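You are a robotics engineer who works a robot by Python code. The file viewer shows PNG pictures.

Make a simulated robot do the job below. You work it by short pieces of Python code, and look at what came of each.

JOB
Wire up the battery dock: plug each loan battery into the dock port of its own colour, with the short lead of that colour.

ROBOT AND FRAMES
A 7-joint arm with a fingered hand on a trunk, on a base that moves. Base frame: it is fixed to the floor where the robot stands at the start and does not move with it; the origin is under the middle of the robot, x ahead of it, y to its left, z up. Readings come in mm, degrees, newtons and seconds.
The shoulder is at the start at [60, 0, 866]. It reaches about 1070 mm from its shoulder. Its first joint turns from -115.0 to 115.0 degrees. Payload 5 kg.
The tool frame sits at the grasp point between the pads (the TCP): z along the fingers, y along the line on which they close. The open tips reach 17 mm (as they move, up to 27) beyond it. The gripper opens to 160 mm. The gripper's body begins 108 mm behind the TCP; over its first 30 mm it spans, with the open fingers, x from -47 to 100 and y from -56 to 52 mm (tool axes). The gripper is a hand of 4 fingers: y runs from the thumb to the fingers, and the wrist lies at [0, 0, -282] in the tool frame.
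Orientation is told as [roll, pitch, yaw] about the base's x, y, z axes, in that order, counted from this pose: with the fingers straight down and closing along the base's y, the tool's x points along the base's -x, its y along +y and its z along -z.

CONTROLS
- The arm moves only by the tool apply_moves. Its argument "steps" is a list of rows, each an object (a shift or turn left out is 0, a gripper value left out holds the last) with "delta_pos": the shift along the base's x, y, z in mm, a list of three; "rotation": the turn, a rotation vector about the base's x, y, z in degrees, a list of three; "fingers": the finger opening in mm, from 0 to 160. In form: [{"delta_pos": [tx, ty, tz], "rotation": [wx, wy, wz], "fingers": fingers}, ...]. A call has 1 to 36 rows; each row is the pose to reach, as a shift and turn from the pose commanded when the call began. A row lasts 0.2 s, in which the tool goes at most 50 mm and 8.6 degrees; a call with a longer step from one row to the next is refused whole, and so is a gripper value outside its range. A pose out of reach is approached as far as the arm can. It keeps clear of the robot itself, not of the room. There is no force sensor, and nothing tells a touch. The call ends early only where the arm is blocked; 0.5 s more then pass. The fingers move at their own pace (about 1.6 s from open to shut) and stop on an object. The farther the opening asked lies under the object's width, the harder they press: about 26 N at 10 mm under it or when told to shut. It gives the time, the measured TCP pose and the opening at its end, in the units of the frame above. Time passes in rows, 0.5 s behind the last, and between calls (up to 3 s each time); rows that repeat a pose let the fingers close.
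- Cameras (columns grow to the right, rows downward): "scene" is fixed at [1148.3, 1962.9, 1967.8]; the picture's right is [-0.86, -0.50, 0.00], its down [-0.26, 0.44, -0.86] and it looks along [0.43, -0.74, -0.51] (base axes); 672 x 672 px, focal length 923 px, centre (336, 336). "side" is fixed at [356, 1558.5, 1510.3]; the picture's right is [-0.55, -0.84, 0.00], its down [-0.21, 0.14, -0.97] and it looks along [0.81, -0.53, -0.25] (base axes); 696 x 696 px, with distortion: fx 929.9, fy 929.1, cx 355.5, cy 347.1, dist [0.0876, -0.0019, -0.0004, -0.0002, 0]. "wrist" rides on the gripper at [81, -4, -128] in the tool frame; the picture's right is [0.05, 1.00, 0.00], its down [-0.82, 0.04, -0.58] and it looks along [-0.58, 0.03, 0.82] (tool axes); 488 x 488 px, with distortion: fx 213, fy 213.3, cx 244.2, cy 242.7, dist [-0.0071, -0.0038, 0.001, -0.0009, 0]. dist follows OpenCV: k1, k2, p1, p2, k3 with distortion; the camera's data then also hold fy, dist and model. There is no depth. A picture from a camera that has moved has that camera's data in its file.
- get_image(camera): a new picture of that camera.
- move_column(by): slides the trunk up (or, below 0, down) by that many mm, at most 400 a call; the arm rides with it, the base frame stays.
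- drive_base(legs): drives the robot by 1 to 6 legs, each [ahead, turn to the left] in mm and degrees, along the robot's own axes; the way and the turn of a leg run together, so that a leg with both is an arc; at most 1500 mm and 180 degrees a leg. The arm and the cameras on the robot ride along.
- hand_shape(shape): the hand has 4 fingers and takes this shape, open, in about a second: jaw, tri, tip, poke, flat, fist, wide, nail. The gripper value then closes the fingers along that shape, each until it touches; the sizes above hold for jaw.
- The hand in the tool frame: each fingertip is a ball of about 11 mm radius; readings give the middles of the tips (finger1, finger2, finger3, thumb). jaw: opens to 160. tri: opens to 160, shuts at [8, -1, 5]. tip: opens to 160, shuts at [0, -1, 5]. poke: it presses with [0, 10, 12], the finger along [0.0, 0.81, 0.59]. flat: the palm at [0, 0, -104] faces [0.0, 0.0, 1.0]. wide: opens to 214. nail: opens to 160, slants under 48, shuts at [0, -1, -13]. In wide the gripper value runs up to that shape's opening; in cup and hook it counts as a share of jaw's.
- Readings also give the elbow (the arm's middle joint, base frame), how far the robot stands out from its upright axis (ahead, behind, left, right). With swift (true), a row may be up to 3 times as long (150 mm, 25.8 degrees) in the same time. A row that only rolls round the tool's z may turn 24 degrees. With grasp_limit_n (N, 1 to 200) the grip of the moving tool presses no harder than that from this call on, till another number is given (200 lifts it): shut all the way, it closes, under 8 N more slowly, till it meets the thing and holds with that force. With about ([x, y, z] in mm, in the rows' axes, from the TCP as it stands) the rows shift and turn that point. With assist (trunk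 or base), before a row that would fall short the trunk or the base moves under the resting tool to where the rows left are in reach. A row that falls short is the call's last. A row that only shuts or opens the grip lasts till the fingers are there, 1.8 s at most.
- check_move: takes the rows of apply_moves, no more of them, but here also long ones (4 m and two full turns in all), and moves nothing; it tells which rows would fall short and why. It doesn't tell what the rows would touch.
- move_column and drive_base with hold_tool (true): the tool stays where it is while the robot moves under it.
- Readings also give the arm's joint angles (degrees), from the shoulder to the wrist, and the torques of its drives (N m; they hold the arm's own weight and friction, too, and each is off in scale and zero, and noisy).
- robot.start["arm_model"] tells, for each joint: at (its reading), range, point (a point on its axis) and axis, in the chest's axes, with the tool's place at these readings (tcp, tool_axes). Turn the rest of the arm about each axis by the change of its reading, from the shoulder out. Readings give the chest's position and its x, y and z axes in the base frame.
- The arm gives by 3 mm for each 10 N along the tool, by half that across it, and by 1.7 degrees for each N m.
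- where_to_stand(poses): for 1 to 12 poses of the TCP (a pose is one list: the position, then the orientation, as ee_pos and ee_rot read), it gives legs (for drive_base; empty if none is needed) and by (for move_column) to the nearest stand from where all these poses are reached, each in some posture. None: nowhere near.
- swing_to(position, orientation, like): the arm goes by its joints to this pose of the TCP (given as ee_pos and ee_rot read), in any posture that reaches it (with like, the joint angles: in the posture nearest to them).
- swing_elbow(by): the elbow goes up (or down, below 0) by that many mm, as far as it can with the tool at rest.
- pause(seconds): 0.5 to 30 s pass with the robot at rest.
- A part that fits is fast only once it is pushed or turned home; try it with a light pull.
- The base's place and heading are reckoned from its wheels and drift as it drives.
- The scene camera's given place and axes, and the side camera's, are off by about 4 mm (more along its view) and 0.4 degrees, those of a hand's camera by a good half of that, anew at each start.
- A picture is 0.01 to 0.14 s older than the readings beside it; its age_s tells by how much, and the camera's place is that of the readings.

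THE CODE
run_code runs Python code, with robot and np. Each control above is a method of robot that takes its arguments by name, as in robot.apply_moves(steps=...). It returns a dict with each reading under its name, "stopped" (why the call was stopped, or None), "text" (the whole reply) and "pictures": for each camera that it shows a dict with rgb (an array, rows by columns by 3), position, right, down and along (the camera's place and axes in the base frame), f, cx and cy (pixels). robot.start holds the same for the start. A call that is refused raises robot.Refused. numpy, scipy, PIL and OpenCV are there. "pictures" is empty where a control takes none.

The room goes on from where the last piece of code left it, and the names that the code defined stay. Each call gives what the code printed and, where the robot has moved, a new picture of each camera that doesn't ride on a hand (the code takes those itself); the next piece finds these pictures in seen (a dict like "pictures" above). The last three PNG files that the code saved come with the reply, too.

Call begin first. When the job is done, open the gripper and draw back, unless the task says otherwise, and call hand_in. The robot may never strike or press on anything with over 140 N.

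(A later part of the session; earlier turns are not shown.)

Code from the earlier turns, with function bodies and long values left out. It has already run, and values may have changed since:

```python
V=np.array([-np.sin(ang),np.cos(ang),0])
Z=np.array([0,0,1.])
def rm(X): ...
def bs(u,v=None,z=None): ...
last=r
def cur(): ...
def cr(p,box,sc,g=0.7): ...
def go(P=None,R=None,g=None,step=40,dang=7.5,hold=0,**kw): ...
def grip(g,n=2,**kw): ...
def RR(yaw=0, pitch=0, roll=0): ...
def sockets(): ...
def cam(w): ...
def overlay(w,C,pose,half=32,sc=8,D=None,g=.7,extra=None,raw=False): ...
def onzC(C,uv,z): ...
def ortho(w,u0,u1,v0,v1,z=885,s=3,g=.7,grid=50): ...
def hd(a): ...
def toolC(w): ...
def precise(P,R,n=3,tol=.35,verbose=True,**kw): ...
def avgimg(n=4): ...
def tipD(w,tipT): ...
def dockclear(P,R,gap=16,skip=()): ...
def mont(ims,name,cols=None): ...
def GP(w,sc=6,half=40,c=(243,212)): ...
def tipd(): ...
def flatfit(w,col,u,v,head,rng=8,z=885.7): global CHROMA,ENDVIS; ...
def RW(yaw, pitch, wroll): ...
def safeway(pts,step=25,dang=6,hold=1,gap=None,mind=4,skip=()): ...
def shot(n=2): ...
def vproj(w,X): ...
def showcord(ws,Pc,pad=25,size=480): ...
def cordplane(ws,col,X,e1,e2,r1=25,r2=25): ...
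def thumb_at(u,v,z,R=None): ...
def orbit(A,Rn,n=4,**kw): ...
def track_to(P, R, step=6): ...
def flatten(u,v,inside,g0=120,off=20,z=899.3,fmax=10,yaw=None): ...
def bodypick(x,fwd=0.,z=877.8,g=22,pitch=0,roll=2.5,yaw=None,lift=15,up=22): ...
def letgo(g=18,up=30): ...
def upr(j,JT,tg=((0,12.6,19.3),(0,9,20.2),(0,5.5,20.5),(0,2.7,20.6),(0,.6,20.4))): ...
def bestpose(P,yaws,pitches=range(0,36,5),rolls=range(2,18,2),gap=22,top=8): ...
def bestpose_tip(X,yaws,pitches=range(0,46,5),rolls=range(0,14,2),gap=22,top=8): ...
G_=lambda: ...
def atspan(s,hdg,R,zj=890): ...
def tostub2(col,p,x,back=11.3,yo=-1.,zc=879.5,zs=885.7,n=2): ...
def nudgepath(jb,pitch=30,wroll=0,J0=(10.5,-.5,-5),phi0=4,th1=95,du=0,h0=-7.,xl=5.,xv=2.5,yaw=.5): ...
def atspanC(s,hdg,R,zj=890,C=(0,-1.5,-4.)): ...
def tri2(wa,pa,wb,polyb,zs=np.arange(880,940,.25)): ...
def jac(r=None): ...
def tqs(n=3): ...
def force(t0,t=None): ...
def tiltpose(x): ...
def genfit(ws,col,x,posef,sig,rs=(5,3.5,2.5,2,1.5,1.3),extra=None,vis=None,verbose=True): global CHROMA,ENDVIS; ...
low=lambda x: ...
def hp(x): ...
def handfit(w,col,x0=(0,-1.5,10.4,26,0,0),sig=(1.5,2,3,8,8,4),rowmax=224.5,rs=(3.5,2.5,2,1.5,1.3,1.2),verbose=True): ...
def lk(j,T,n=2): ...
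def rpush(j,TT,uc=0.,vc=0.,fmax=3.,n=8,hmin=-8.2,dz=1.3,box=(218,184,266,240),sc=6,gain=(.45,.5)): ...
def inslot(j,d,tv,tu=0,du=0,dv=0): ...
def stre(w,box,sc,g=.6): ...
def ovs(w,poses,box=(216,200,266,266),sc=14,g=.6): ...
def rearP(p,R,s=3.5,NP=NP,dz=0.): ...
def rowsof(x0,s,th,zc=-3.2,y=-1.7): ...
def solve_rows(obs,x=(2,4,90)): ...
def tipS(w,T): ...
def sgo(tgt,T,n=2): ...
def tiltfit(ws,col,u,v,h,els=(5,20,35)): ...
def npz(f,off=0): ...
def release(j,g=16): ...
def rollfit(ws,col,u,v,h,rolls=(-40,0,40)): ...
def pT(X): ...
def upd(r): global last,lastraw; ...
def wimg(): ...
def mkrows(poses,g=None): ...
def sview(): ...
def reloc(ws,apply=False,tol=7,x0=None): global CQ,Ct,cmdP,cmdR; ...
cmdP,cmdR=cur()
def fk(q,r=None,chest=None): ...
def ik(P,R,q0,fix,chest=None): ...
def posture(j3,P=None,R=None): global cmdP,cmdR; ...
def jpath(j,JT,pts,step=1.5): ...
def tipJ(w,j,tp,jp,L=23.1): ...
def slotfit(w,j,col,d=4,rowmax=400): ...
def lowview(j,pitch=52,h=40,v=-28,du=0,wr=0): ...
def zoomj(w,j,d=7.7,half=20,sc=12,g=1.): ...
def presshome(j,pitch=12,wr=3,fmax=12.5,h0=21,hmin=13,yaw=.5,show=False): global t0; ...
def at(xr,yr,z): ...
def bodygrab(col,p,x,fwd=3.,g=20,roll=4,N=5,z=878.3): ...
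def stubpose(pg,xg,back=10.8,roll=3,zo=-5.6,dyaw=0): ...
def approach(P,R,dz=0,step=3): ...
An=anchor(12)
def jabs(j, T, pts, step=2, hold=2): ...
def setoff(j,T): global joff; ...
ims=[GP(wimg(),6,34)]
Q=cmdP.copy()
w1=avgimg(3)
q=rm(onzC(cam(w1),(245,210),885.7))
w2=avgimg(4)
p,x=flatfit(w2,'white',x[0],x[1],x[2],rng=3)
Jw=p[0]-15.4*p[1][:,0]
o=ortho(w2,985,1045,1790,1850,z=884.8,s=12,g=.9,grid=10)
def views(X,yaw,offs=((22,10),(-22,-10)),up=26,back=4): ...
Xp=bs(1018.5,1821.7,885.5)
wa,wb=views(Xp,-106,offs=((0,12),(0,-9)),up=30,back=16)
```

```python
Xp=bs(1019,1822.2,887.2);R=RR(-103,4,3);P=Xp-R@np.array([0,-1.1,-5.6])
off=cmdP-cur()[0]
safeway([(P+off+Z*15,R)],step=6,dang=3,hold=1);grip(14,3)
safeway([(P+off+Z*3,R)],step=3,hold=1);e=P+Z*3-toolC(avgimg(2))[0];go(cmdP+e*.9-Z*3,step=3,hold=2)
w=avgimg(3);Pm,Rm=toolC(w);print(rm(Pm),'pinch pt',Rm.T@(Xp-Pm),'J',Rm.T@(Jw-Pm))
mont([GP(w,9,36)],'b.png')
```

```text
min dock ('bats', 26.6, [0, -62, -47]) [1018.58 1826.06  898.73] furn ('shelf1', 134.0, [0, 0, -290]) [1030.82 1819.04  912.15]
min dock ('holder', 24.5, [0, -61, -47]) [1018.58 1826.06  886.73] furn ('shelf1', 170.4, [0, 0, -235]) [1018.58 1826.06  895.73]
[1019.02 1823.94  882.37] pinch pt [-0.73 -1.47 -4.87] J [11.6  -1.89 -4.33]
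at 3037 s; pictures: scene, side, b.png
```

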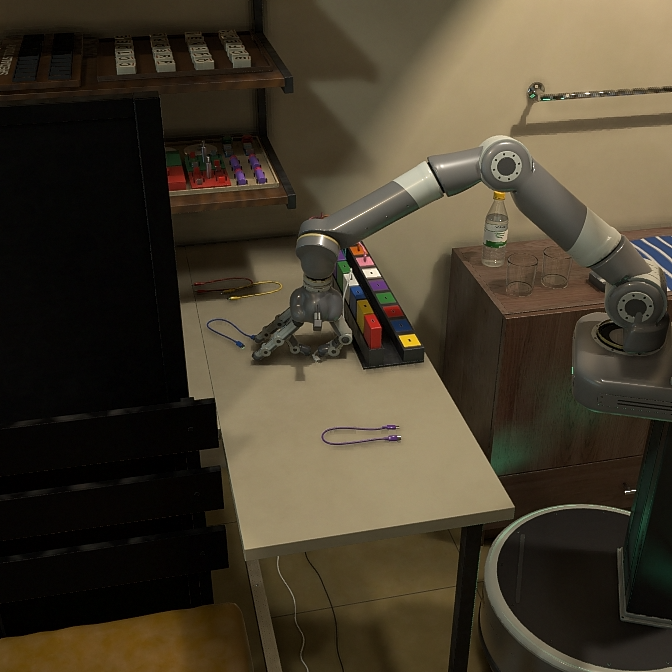

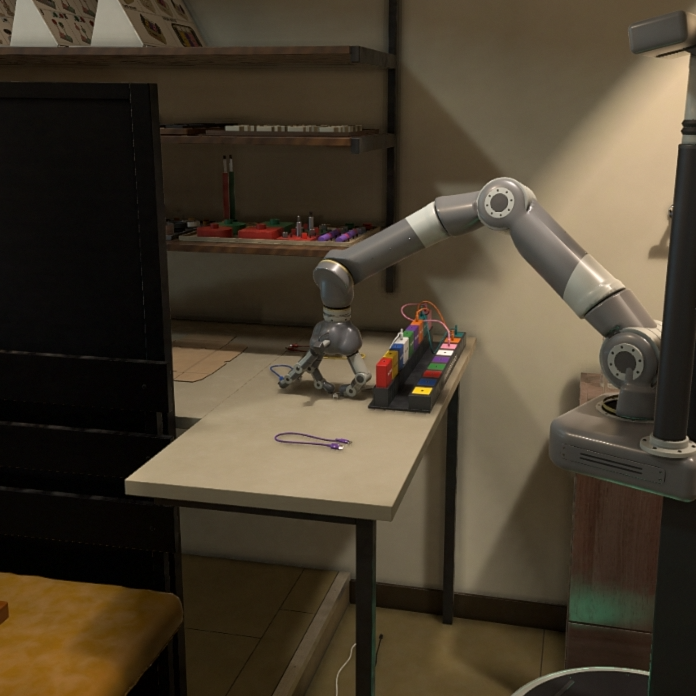

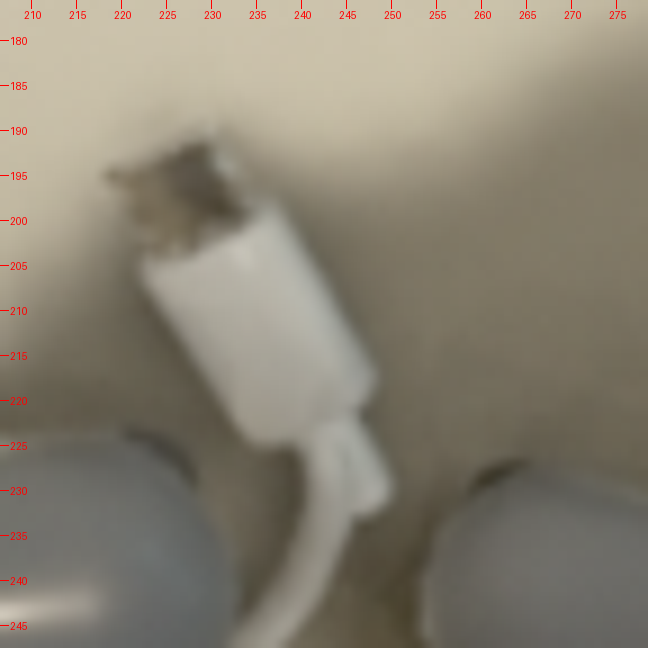

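```python
go(cmdP-Z*.9,step=3,hold=1);ims=[GP(wimg(),6,36)]
grip(0,4,grasp_limit_n=5);ims.append(GP(wimg(),6,36));print('shut',tipd(),rm(cur()[0]))
go(cmdP+Z*30+hd(90)*4,step=5,hold=3);ims.append(GP(avgimg(2),6,36));print(tipd())
mont(ims,'b.png')
```

```text
shut 19.700000000000003 [1017.35 1824.65  881.65]
19.700000000000003
at 3041 s; pictures: scene, side, b.png
```

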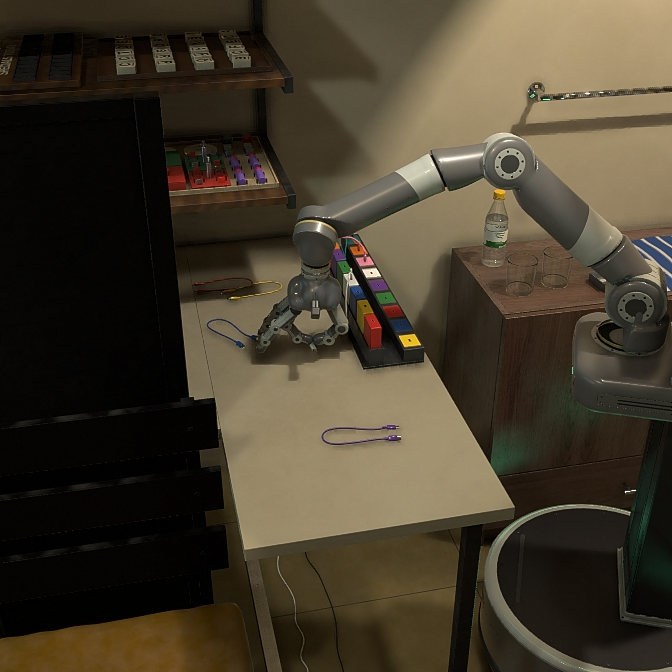

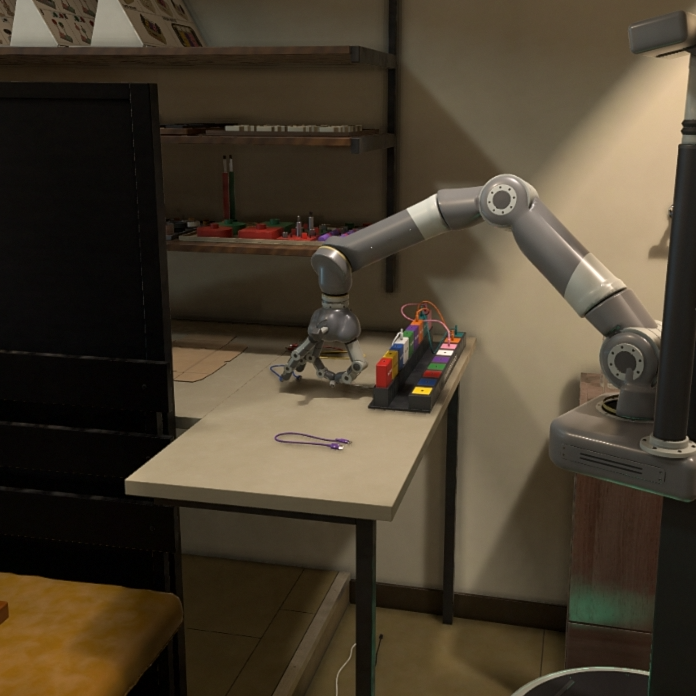

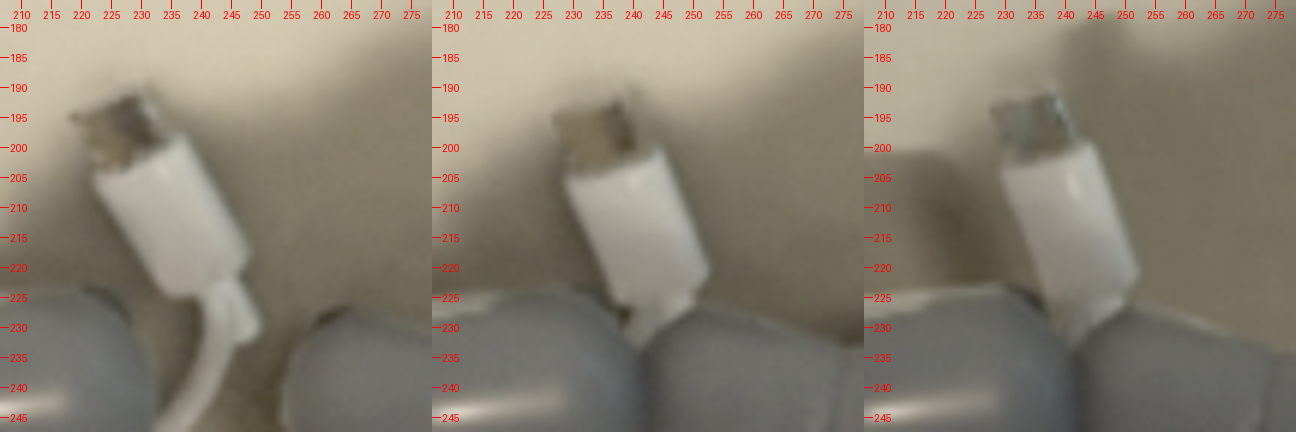

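```python
Rn,npose,th0,th1=nudgepath(9,30,0,J0=(10.5,-.5,-5));P0=npose(th0,0,4)
ims=[]
for pts in ([(bs(1025,1810,1000),cmdR),(bs(1025,1790,1045),RR(-85,0,3))],[(bs(1015,1775,1050),RR(-45,12,2))],[(bs(990,1770,1040),Rn),(P0+Z*25+V*8,Rn)]):
    safeway(pts,step=12,dang=5,hold=2);ims.append(GP(wimg(),6,34));print(tipd(),np.linalg.norm(cur()[0]-An),last['joint angles'])
w=avgimg(2);mont(ims+[cr(w,(0,0,488,488),1)],'b.png')
```

```text
min dock ('bats', 24.8, [0, -61, -47]) [1020.85 1821.99  945.34] furn ('shelf1', 138.1, [-52, 0, -137]) [1025. 1790. 1045.]
19.700000000000003 173.96907038455905 [10.0, 31.7, 25.1, 74.0, -38.3, 88.2, -41.5]
min dock ('bats', 69.0, [0, -33, -13]) [1022.78 1786.67 1046.11] furn ('shelf1', 141.8, [-52, 0, -137]) [1023.89 1788.33 1045.56]
19.700000000000003 176.71988282955502 [16.6, 23.7, 34.1, 88.0, -40.8, 73.2, -68.7]
min dock ('bats', 40.6, [0, -33, -13]) [ 971.62 1761.47 1012.53] furn ('shelf1', 179.5, [-20, -26, -125]) [1012.5 1774.5 1049. ]
19.700000000000003 205.25913528447683 [40.7, 15.1, 52.8, 113.8, -14.7, 32.3, -110.8]
at 3050 s; pictures: scene, side, b.png
```

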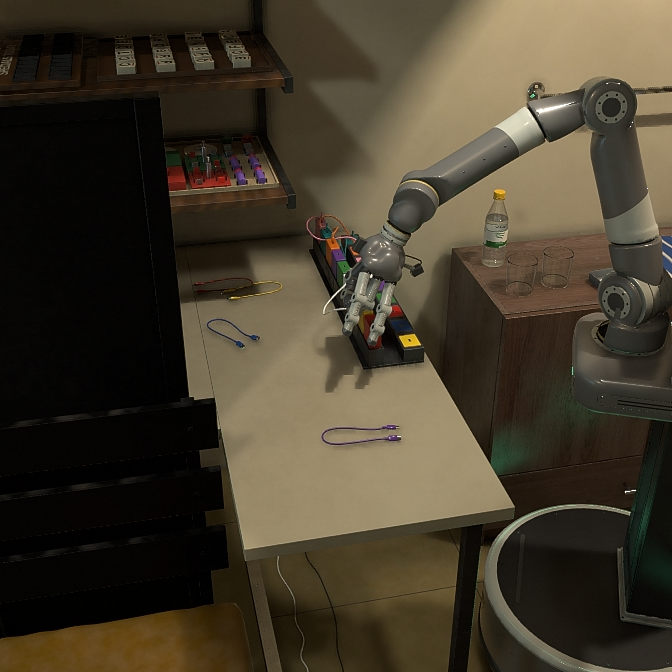

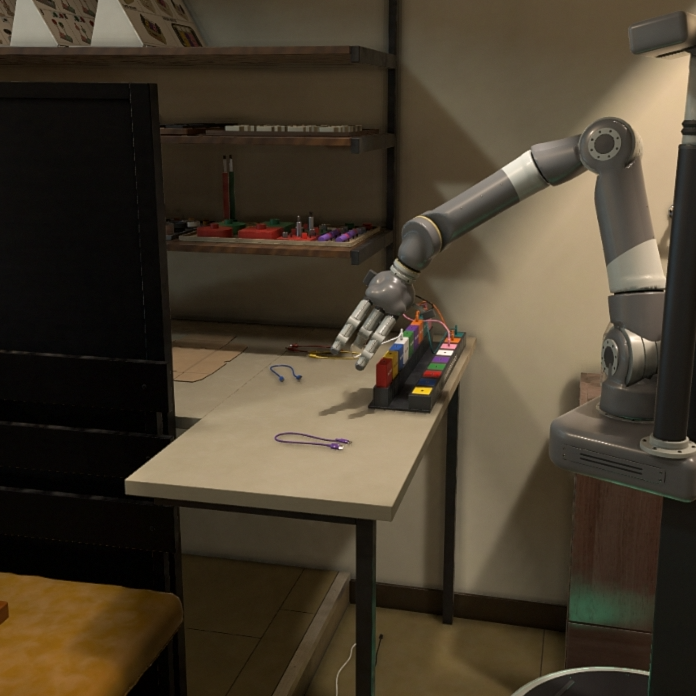

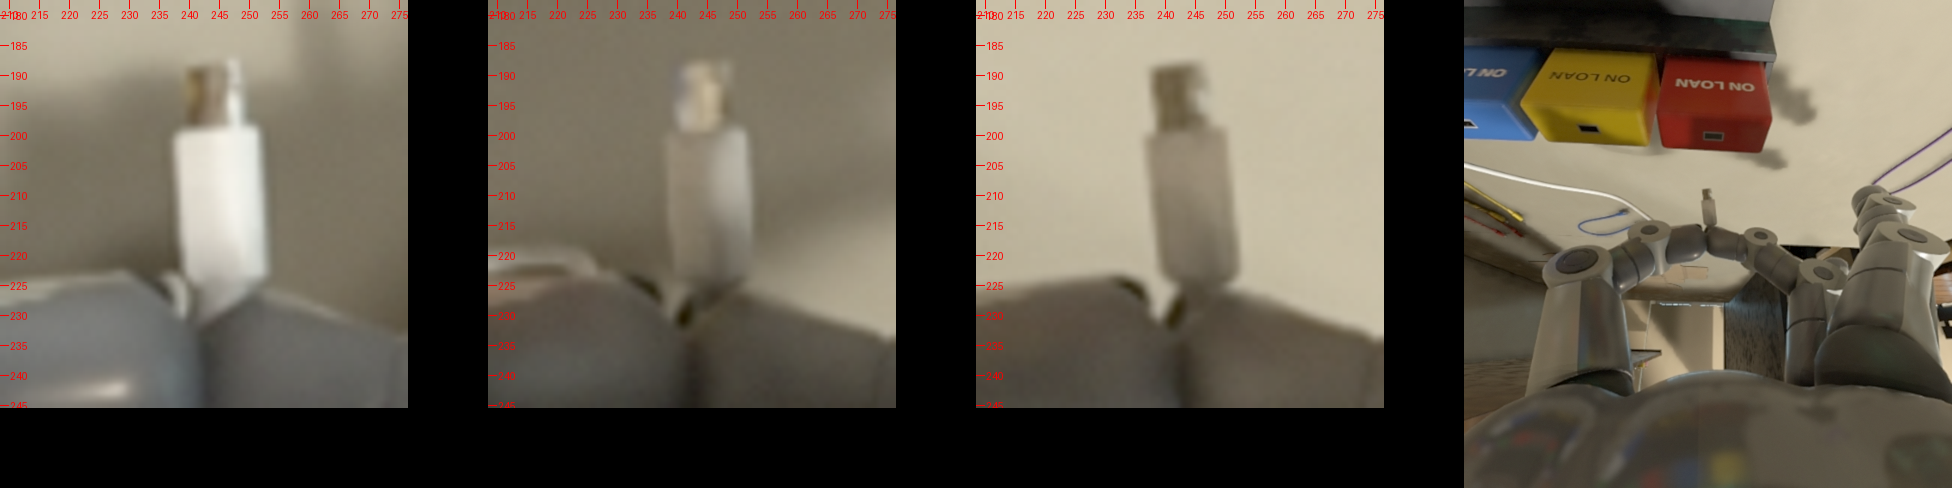

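```python
P1=npose(th0+(th1-th0)*.4,.4,7)
go(P1+Z*10,Rn,step=6);go(P1,Rn,step=4,hold=1);w=precise(P1,Rn,n=2,tol=.6);noff=cmdP-P1
ims=[GP(w,6,26,(243,209))]
for f,o in ((.4,3),(.4,0),(.55,0),(.7,0),(.85,0),(1,0),(1,-2)):
    go(npz(f,o),step=2,hold=1);w=shot(1);print(f,o,tipd(),tipD(w,np.array([10.5,-.5,-5]))-sockets()[9]);ims.append(GP(w,6,26,(243,209)))
mont(ims,'b.png',4)
```

```text
prec (1, 3) [0.39 1.13 1.62] [-0.29 -0.2   0.1 ]
 prec (1, 2) [-0.14  0.51 -0.19] [-0.11  0.38  0.04]
0.4 3 19.700000000000003 [ 0.26 27.95 14.96]
0.4 0 19.700000000000003 [ 1.29 24.75 14.42]
0.55 0 19.700000000000003 [ 0.02 21.29 17.57]
0.7 0 19.700000000000003 [ 0.42 18.28 18.61]
0.85 0 19.700000000000003 [-0.14 13.38 21.03]
1 0 19.700000000000003 [ 0.78  9.69 21.08]
1 -2 19.700000000000003 [ 0.77  8.   20.87]
at 3059 s; pictures: scene, side, b.png
```

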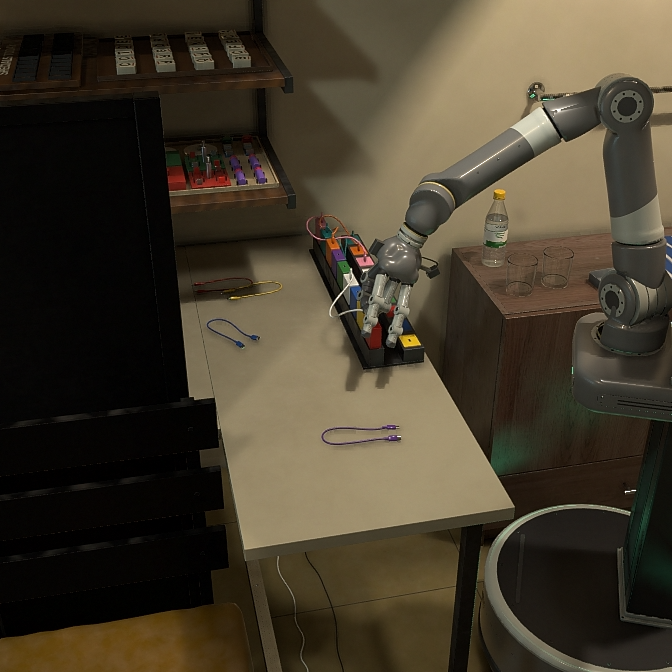

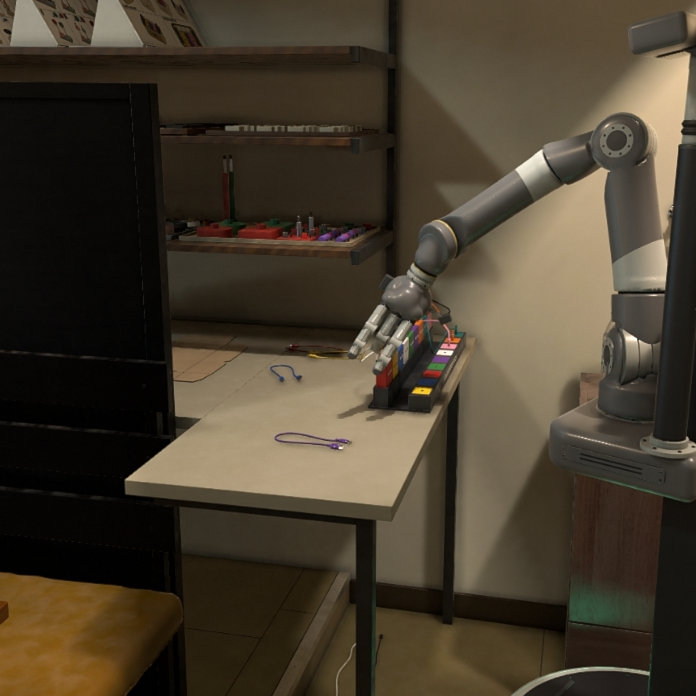

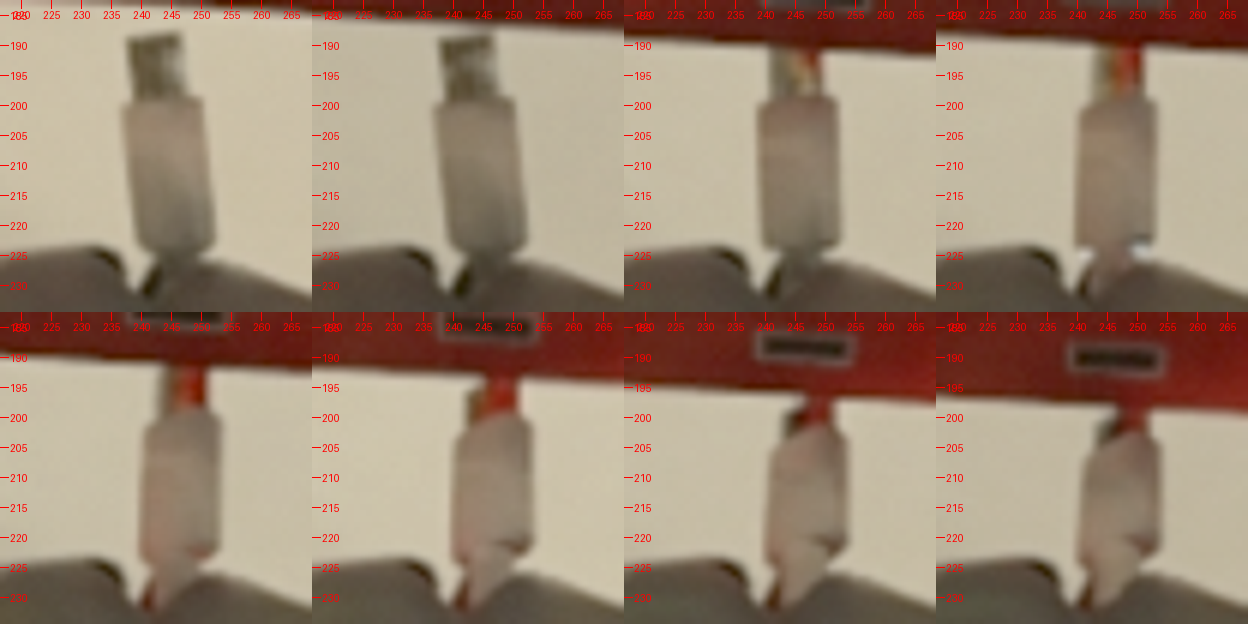

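```python
ims=[]
for f,o,dz in ((1,-4,0),(1,-6,-.5),(1,-8,-1.5),(1,-10,-2.5)):
    go(npz(f,o)+Z*dz,step=2,hold=2);w=shot(1);print(f,o,tipd(),tipD(w,np.array([10.5,-.5,-5]))-sockets()[9]);ims.append(GP(w,8,26,(243,211)))
mont(ims,'b.png',4)
```

```text
1 -4 19.700000000000003 [ 1.38  5.97 20.8 ]
1 -6 19.700000000000003 [ 0.74  3.45 20.73]
1 -8 19.700000000000003 [ 0.08  1.38 19.28]
1 -10 19.700000000000003 [ 1.02 -1.03 18.74]
at 3063 s; pictures: scene, side, b.png
```

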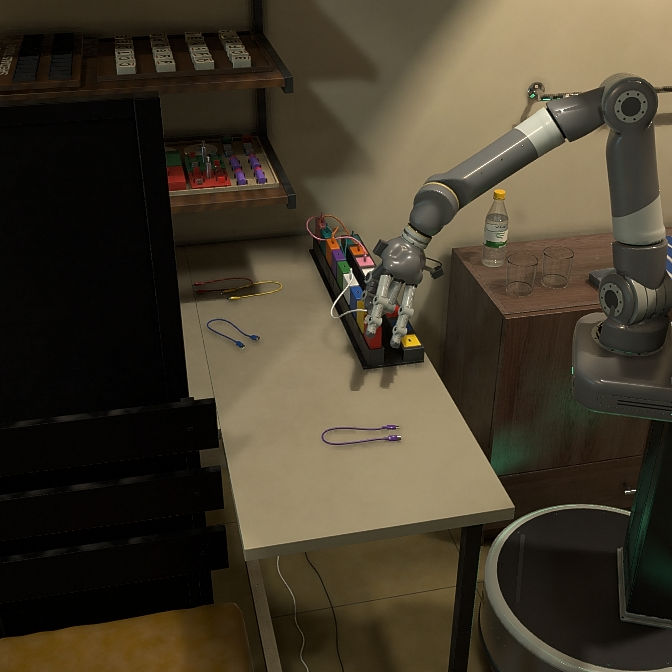

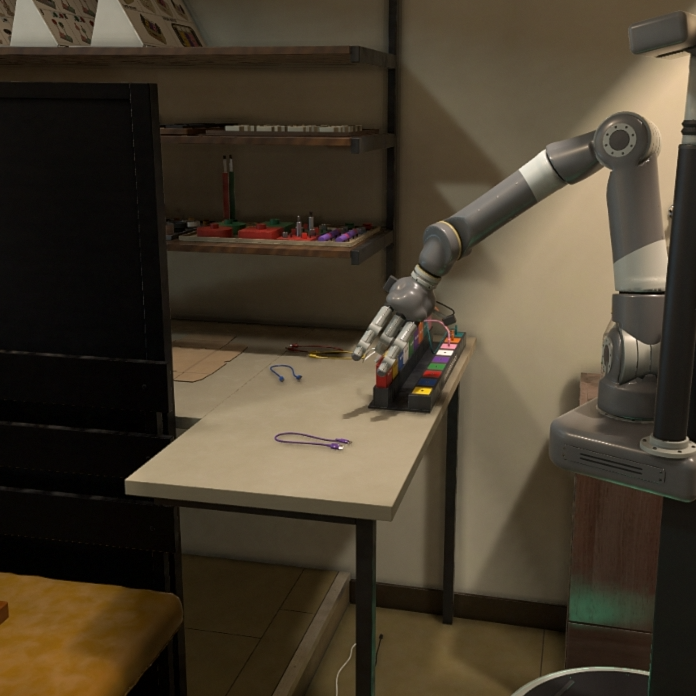

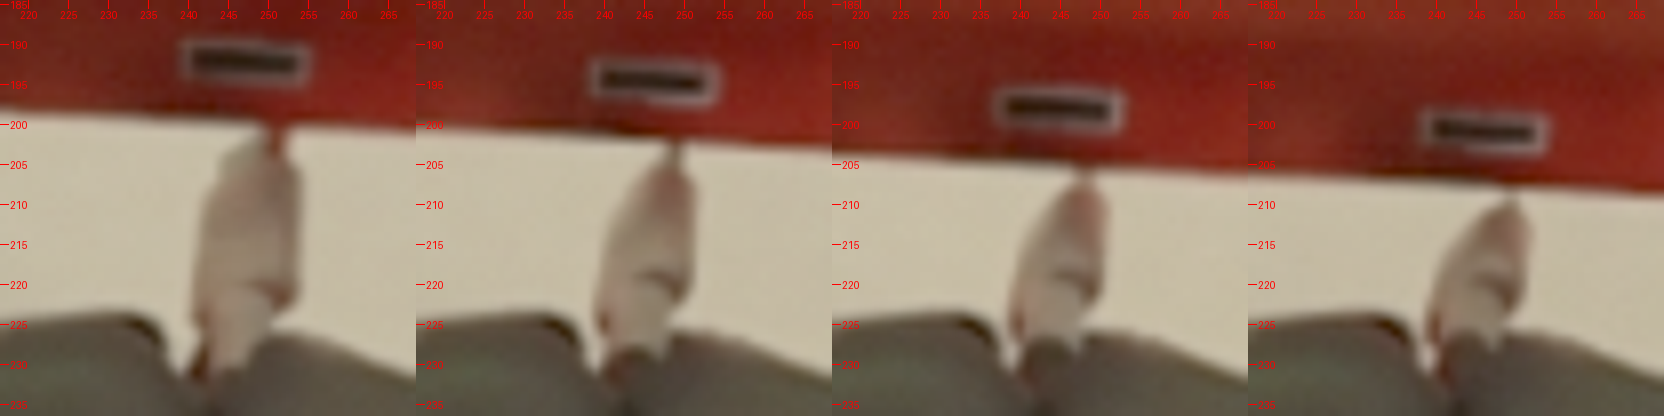

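```python
JT=np.array([11.5,.5,-3.5]);ims=[]
go(cmdP+V*12+Z*4,step=2.5,hold=2);go(cmdP+Z*16,step=4,hold=4);ims.append(GP(avgimg(2),7,28,(243,210)))
go(cmdP,RW(.5,22,0),dang=3,hold=3);ims.append(GP(avgimg(2),7,28,(243,210)))
setoff(9,JT)
for pts in ([(0,-22,36),(0,-22,16)],[(0,-12,16)],[(0,-6,16)],[(0,-2,17)]):
    w,t_=jabs(9,JT,pts,2.5,3);print(t_,tipd());ims.append(GP(w,7,28,(243,210)))
mont(ims,'b.png',3)
```

```text
joff [-0.44  0.64  1.31] [-0.06 10.9  38.58]
[ -0.26 -21.5   16.1 ] 19.700000000000003
[ -0.33 -12.74  15.59] 19.700000000000003
[-0.11 -6.38 16.05] 19.700000000000003
[ 0.27 -2.91 16.96] 19.700000000000003
at 3077 s; pictures: scene, side, b.png
```

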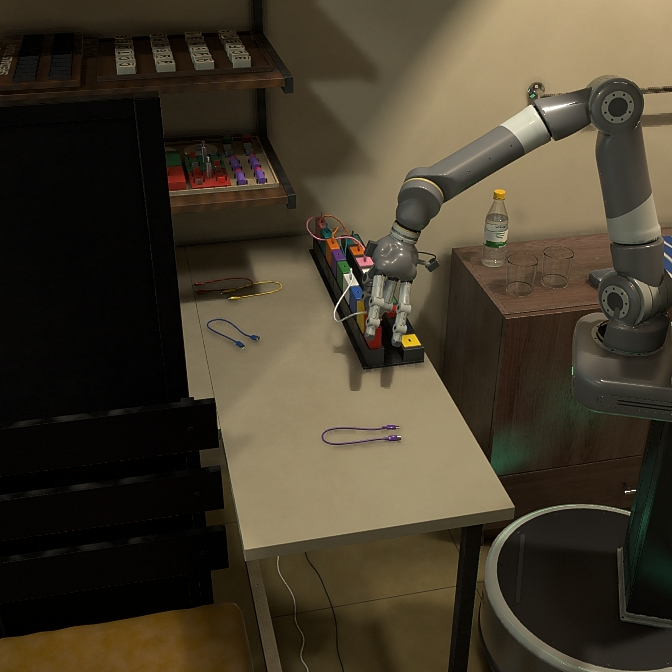

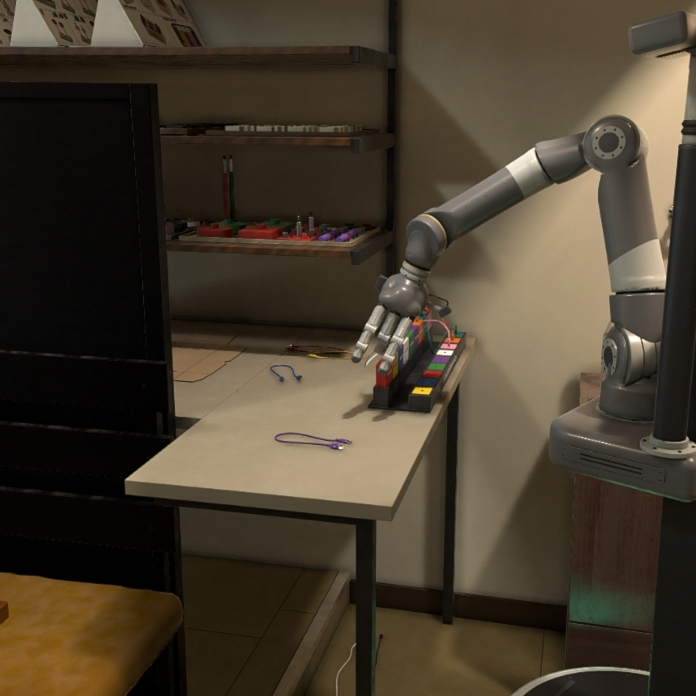

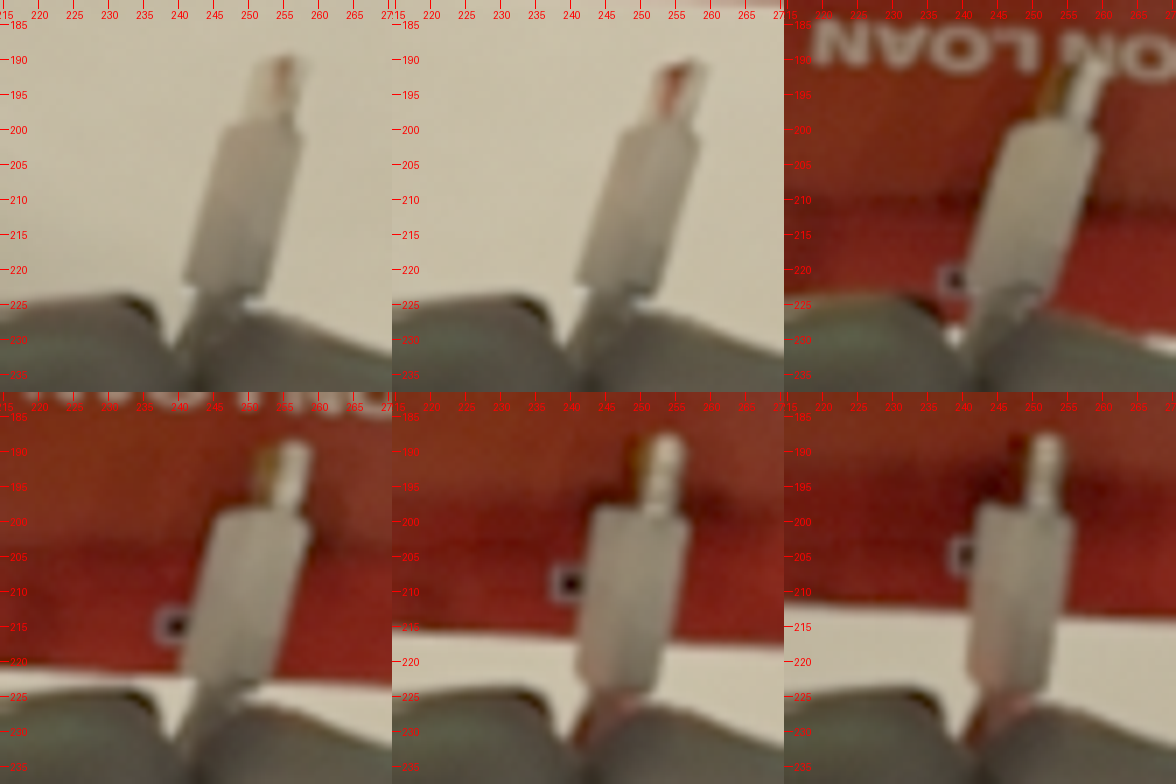

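```python
safeway([(cmdP+Z*30+V*10,cmdR),(bs(1000,1770,1050),RR(-10,20,2)),(bs(1015,1780,1050),RR(-60,8,3)),(bs(1025,1795,1040),RR(-105,0,5)),(bs(1020,1812,990),RR(-122,0,6)),(bs(1020,1820,905),RR(-122,0,11))],step=14,dang=6,hold=2)
ims=[GP(wimg(),6,34)]
Q=cmdP+hd(148)*-6;Q[2]=881.5;go(Q,step=3,hold=1);ims.append(GP(wimg(),6,34));print(rm(cur()[0]))
grip(18,5,grasp_limit_n=200);go(cmdP+Z*16,step=5)
Xp=cmdP.copy();Xp[2]=885.5
wa,wb=views(Xp,-115,offs=((0,11),(0,-9)),up=30,back=10)
c=rm(Xp);mont(ims,'a.png')
mont([ortho(w_,c[0]-40,c[0]+25,c[1]-25,c[1]+30,z=z_,s=8,g=.9,grid=10) for z_ in (885,889) for w_ in (wa,wb)],'b.png',2);print(c)
```

```text
min dock ('bats', 22.3, [0, -61, -47]) [1020.   1816.57  941.43] furn ('shelf1', 147.7, [-52, 0, -137]) [1025. 1795. 1040.]
[1024.83 1815.94  881.75]
min dock ('bats', 12.0, [0, -62, -47]) [1034.15 1812.59  915.5 ] furn ('shelf1', 160.2, [0, 0, -235]) [1034.15 1812.59  915.5 ]
min dock ('bats', 14.3, [0, -62, -47]) [1034.15 1812.59  915.5 ] furn ('shelf1', 116.7, [0, 0, -290]) [1034.15 1812.59  915.5 ]
[1025.09 1816.82  885.5 ]
at 3093 s; pictures: scene, side, a.png, b.png
```

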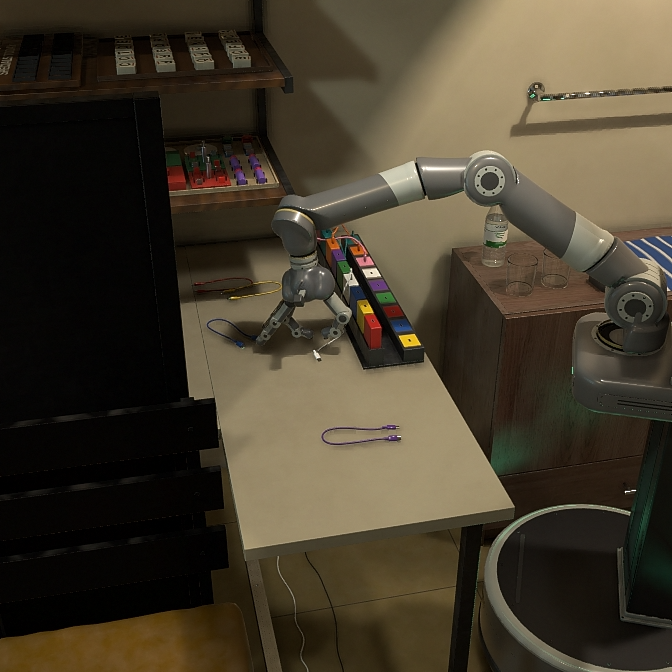

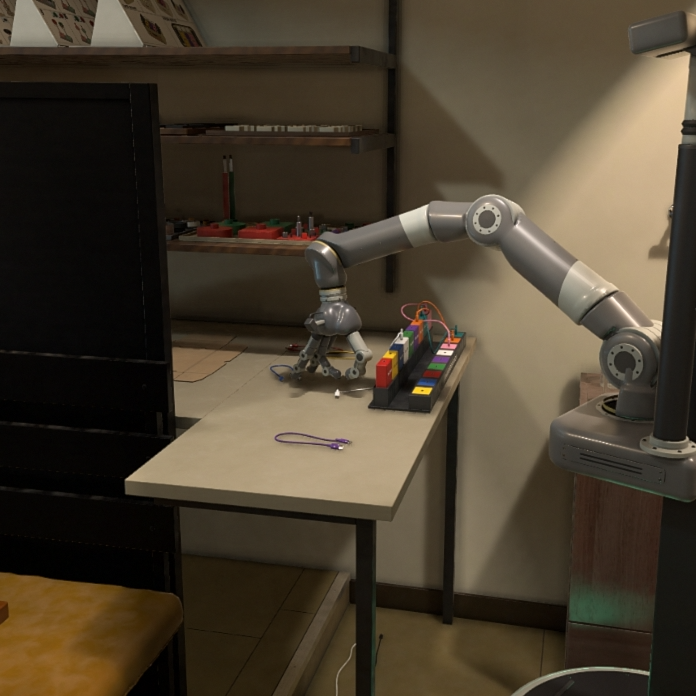

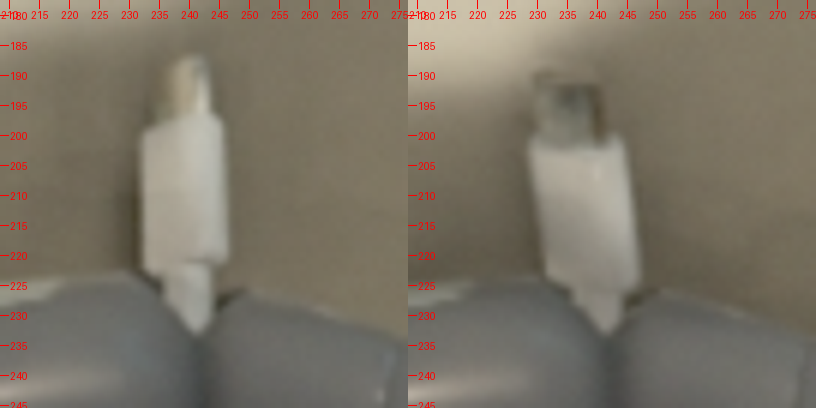

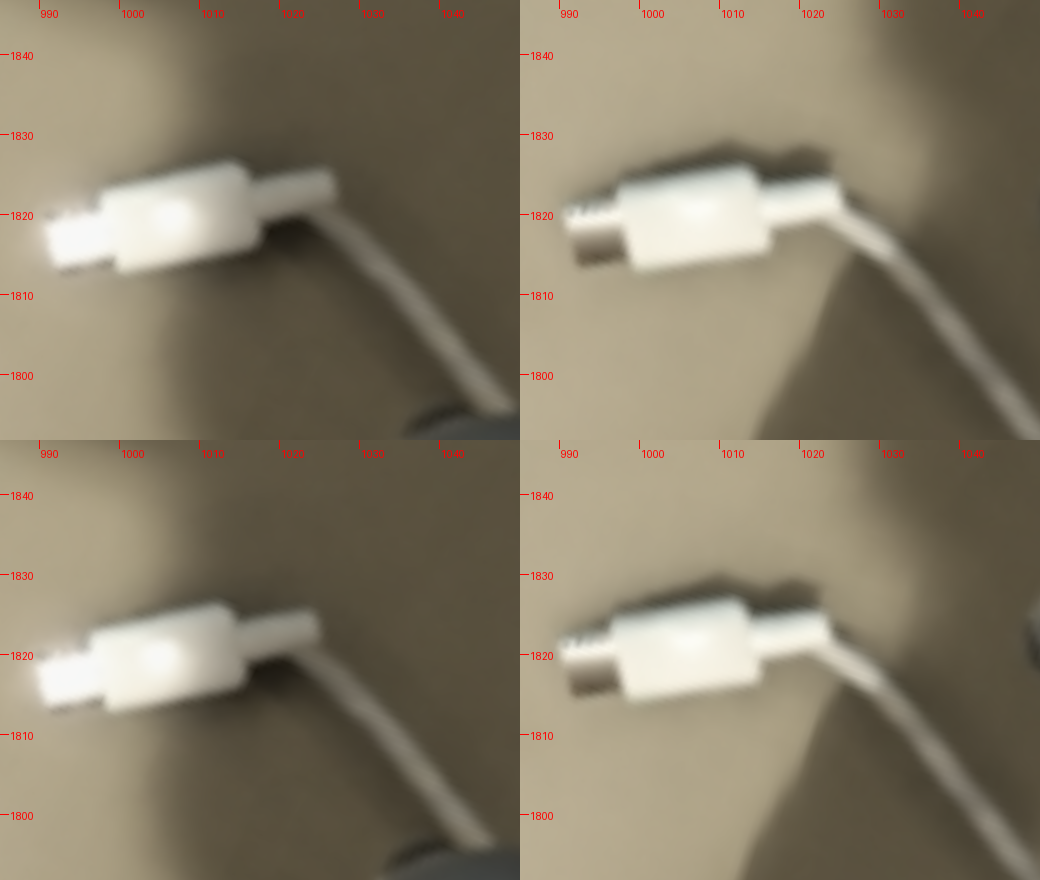

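```python
pg,xg=tiltfit([wa,wb],'white',1007,1820,191,els=(0,8));x=np.array([xg[0],xg[1],xg[3]]);print(dockclear(bs(x[0],x[1],879),RR(x[2]-270,0,4),20))
safeway([(bs(x[0],x[1],915),RR(x[2]-270,0,4))],step=8,dang=5)
ims=bodygrab('white',None,x,fwd=2.5,g=18)
grip(4,4,grasp_limit_n=8);ims.append(GP(wimg(),4,50));print(tipd())
go(cmdP+Z*16,step=5,hold=1);w=avgimg(2);ims.append(GP(w,4,50,(243,240)));mont(ims,'b.png')
```

```text
fit [1006.86 1819.64  885.46  192.24   10.22  -11.03] 123.0
fit [1006.86 1819.64  885.46  192.25   10.23  -11.03] 123.1
(('desk', -8.3, [0, -28, -2]), ('desk', -12.0, [-30, 100, 4]), ('shelf1', 159.8, [0, 0, -290]))
min dock ('bats', 18.0, [0, -62, -47]) [1013.69 1817.88  915.12] furn ('shelf1', 124.1, [0, 0, -290]) [1030.74 1813.47  915.44]
28.700000000000003
at 3102 s; pictures: scene, side, b.png
```

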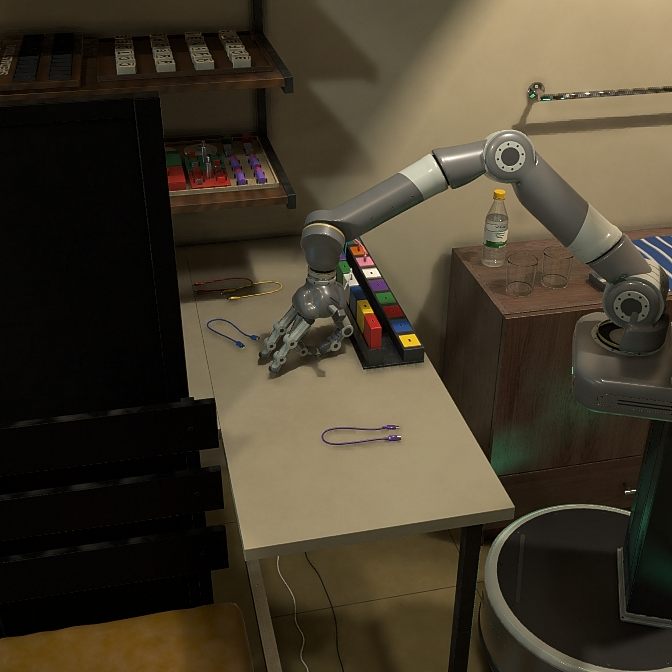

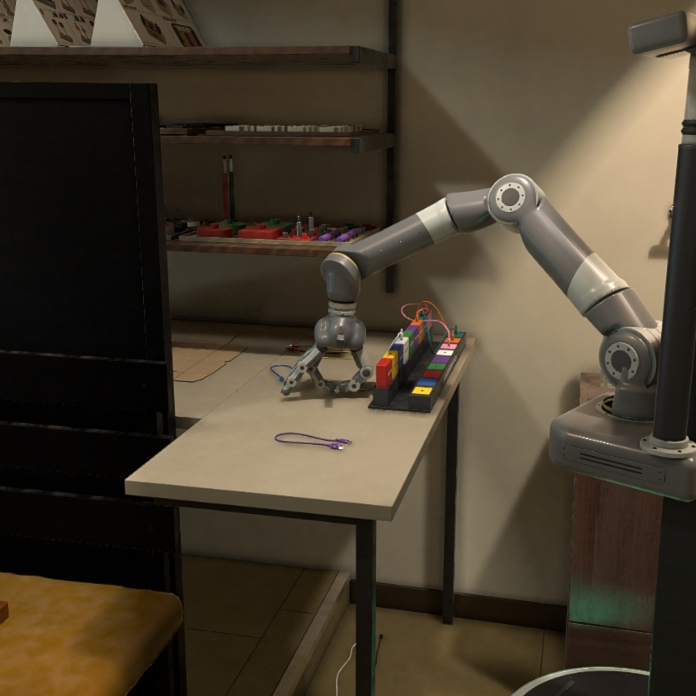

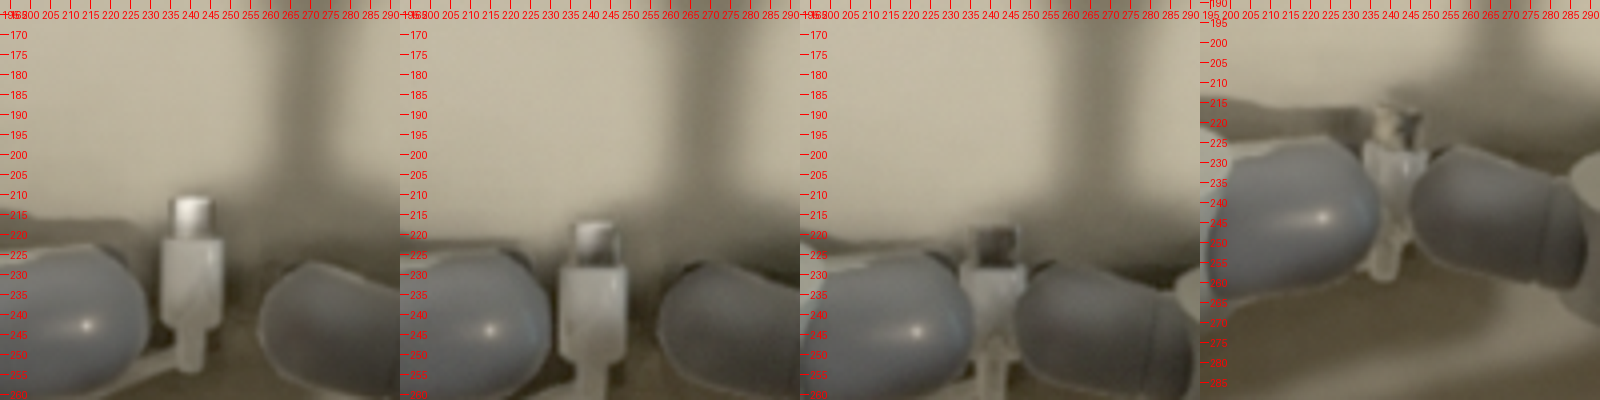

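```python
Cj=(-8,-1.5,-5.);R=RR(-55,0,4)
safeway([(atspanC(240,138,R,915,Cj),R)],step=8,dang=3,hold=2);t0=tqs(3);ims=[]
for s in (255,265,271,275):
    go(atspanC(s,138,R,915,Cj),R,step=3,hold=2);F=force(t0);Pm,Rm=cur();print(s,np.linalg.norm(Pm+Rm@np.array(Cj)-An).round(1),F);ims.append(cr(wimg(),(160,190,300,330),3.4,.8))
    if np.linalg.norm(F[:2])>1.3:break
mont(ims,'b.png')
```

```text
min dock ('holder', 27.8, [0, -61, -47]) [1003.13 1827.1   896.28] furn ('shelf1', 161.9, [0, 0, -290]) [1001.98 1831.11  898.25]
255 254.0 [-0.21  0.3   0.06]
265 264.3 [-0.12  0.09  0.84]
271 269.4 [-0.28  0.24  0.43]
275 275.0 [-0.52  0.51  0.27]
at 3110 s; pictures: scene, side, b.png
```

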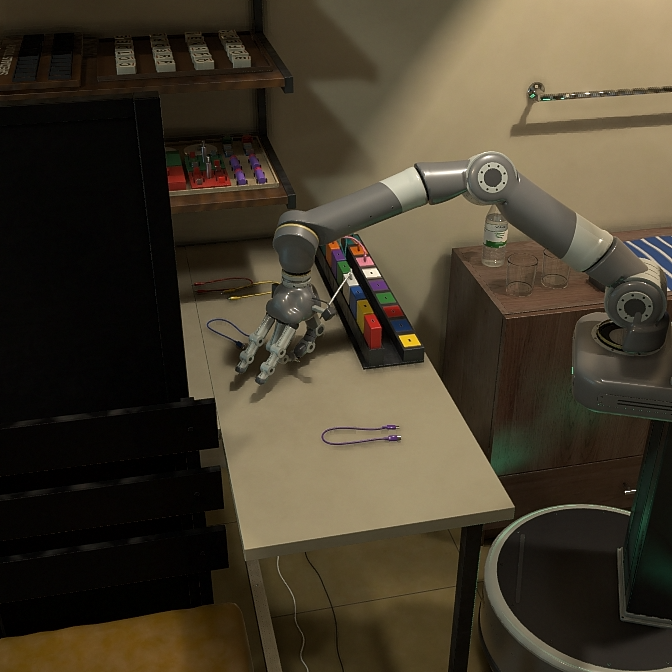

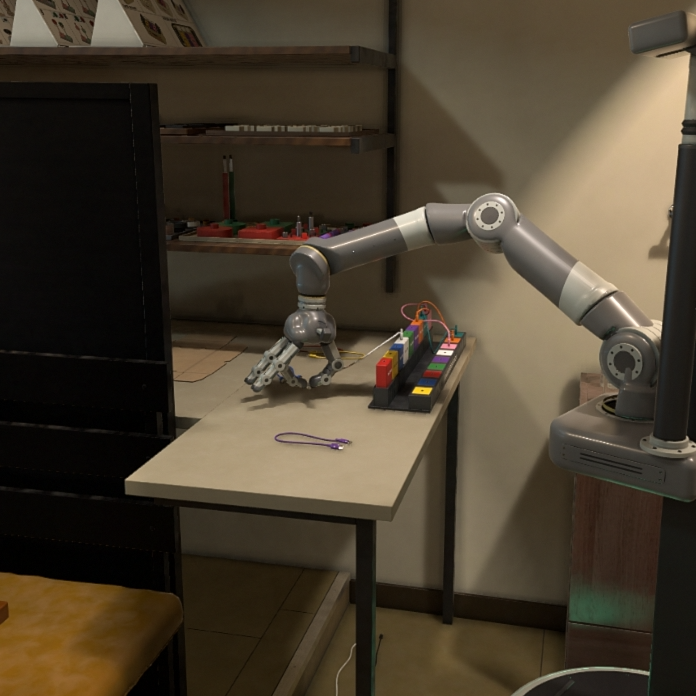

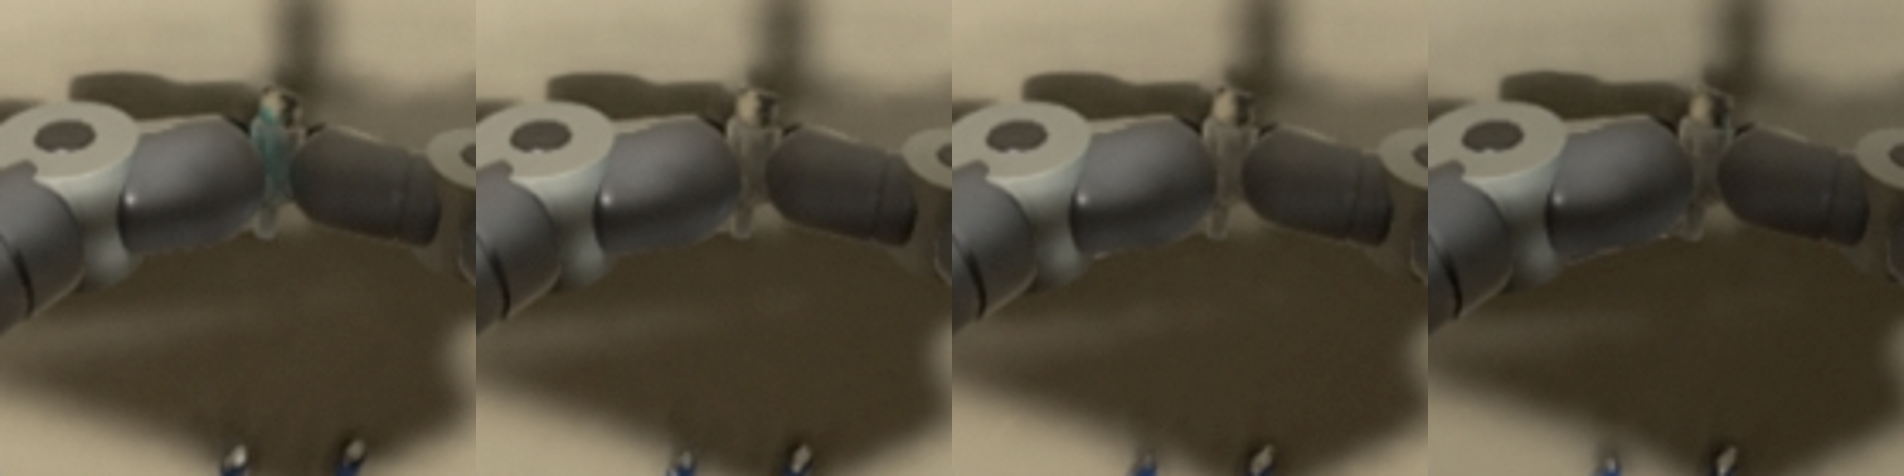

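```python
upd(robot.pause(seconds=10));print(force(t0))
R=RR(-58,0,9)
safeway([(atspanC(238,139,R,897,Cj),R)],step=6,dang=2,hold=1);Q=cmdP.copy();Q[2]=880.3;go(Q,step=3,hold=1);Jw=cur()[0]+cur()[1]@np.array(Cj);print(rm(Jw))
grip(18,5,grasp_limit_n=200);go(cmdP+Z*22,step=5)
Xp=Jw-hd(140)*13;Xp[2]=885.5
wa,wb=views(Xp,-125,offs=((0,11),(0,-9)),up=30,back=10)
c=rm(Xp)
mont([ortho(w_,c[0]-40,c[0]+25,c[1]-25,c[1]+30,z=z_,s=8,g=.9,grid=10) for z_ in (885,889) for w_ in (wa,wb)],'b.png',2);print(c)
```

```text
[-0.27  0.2   0.47]
min dock ('holder', 48.8, [0, -61, -47]) [ 999.23 1846.76  892.3 ] furn ('panel', 144.2, [30, 124, -14]) [ 971.15 1876.19  908.14]
[1007.78 1847.27  887.3 ]
min dock ('bats', 32.5, [0, -62, -47]) [1016.51 1837.97  910.84] furn ('shelf1', 148.4, [0, 0, -290]) [1000.8  1845.96  903.08]
min dock ('bats', 40.7, [0, -62, -47]) [1025.93 1833.17  915.5 ] furn ('shelf1', 118.0, [0, 0, -290]) [1025.93 1833.17  915.5 ]
[1017.74 1838.91  885.5 ]
at 3133 s; pictures: scene, side, b.png
```

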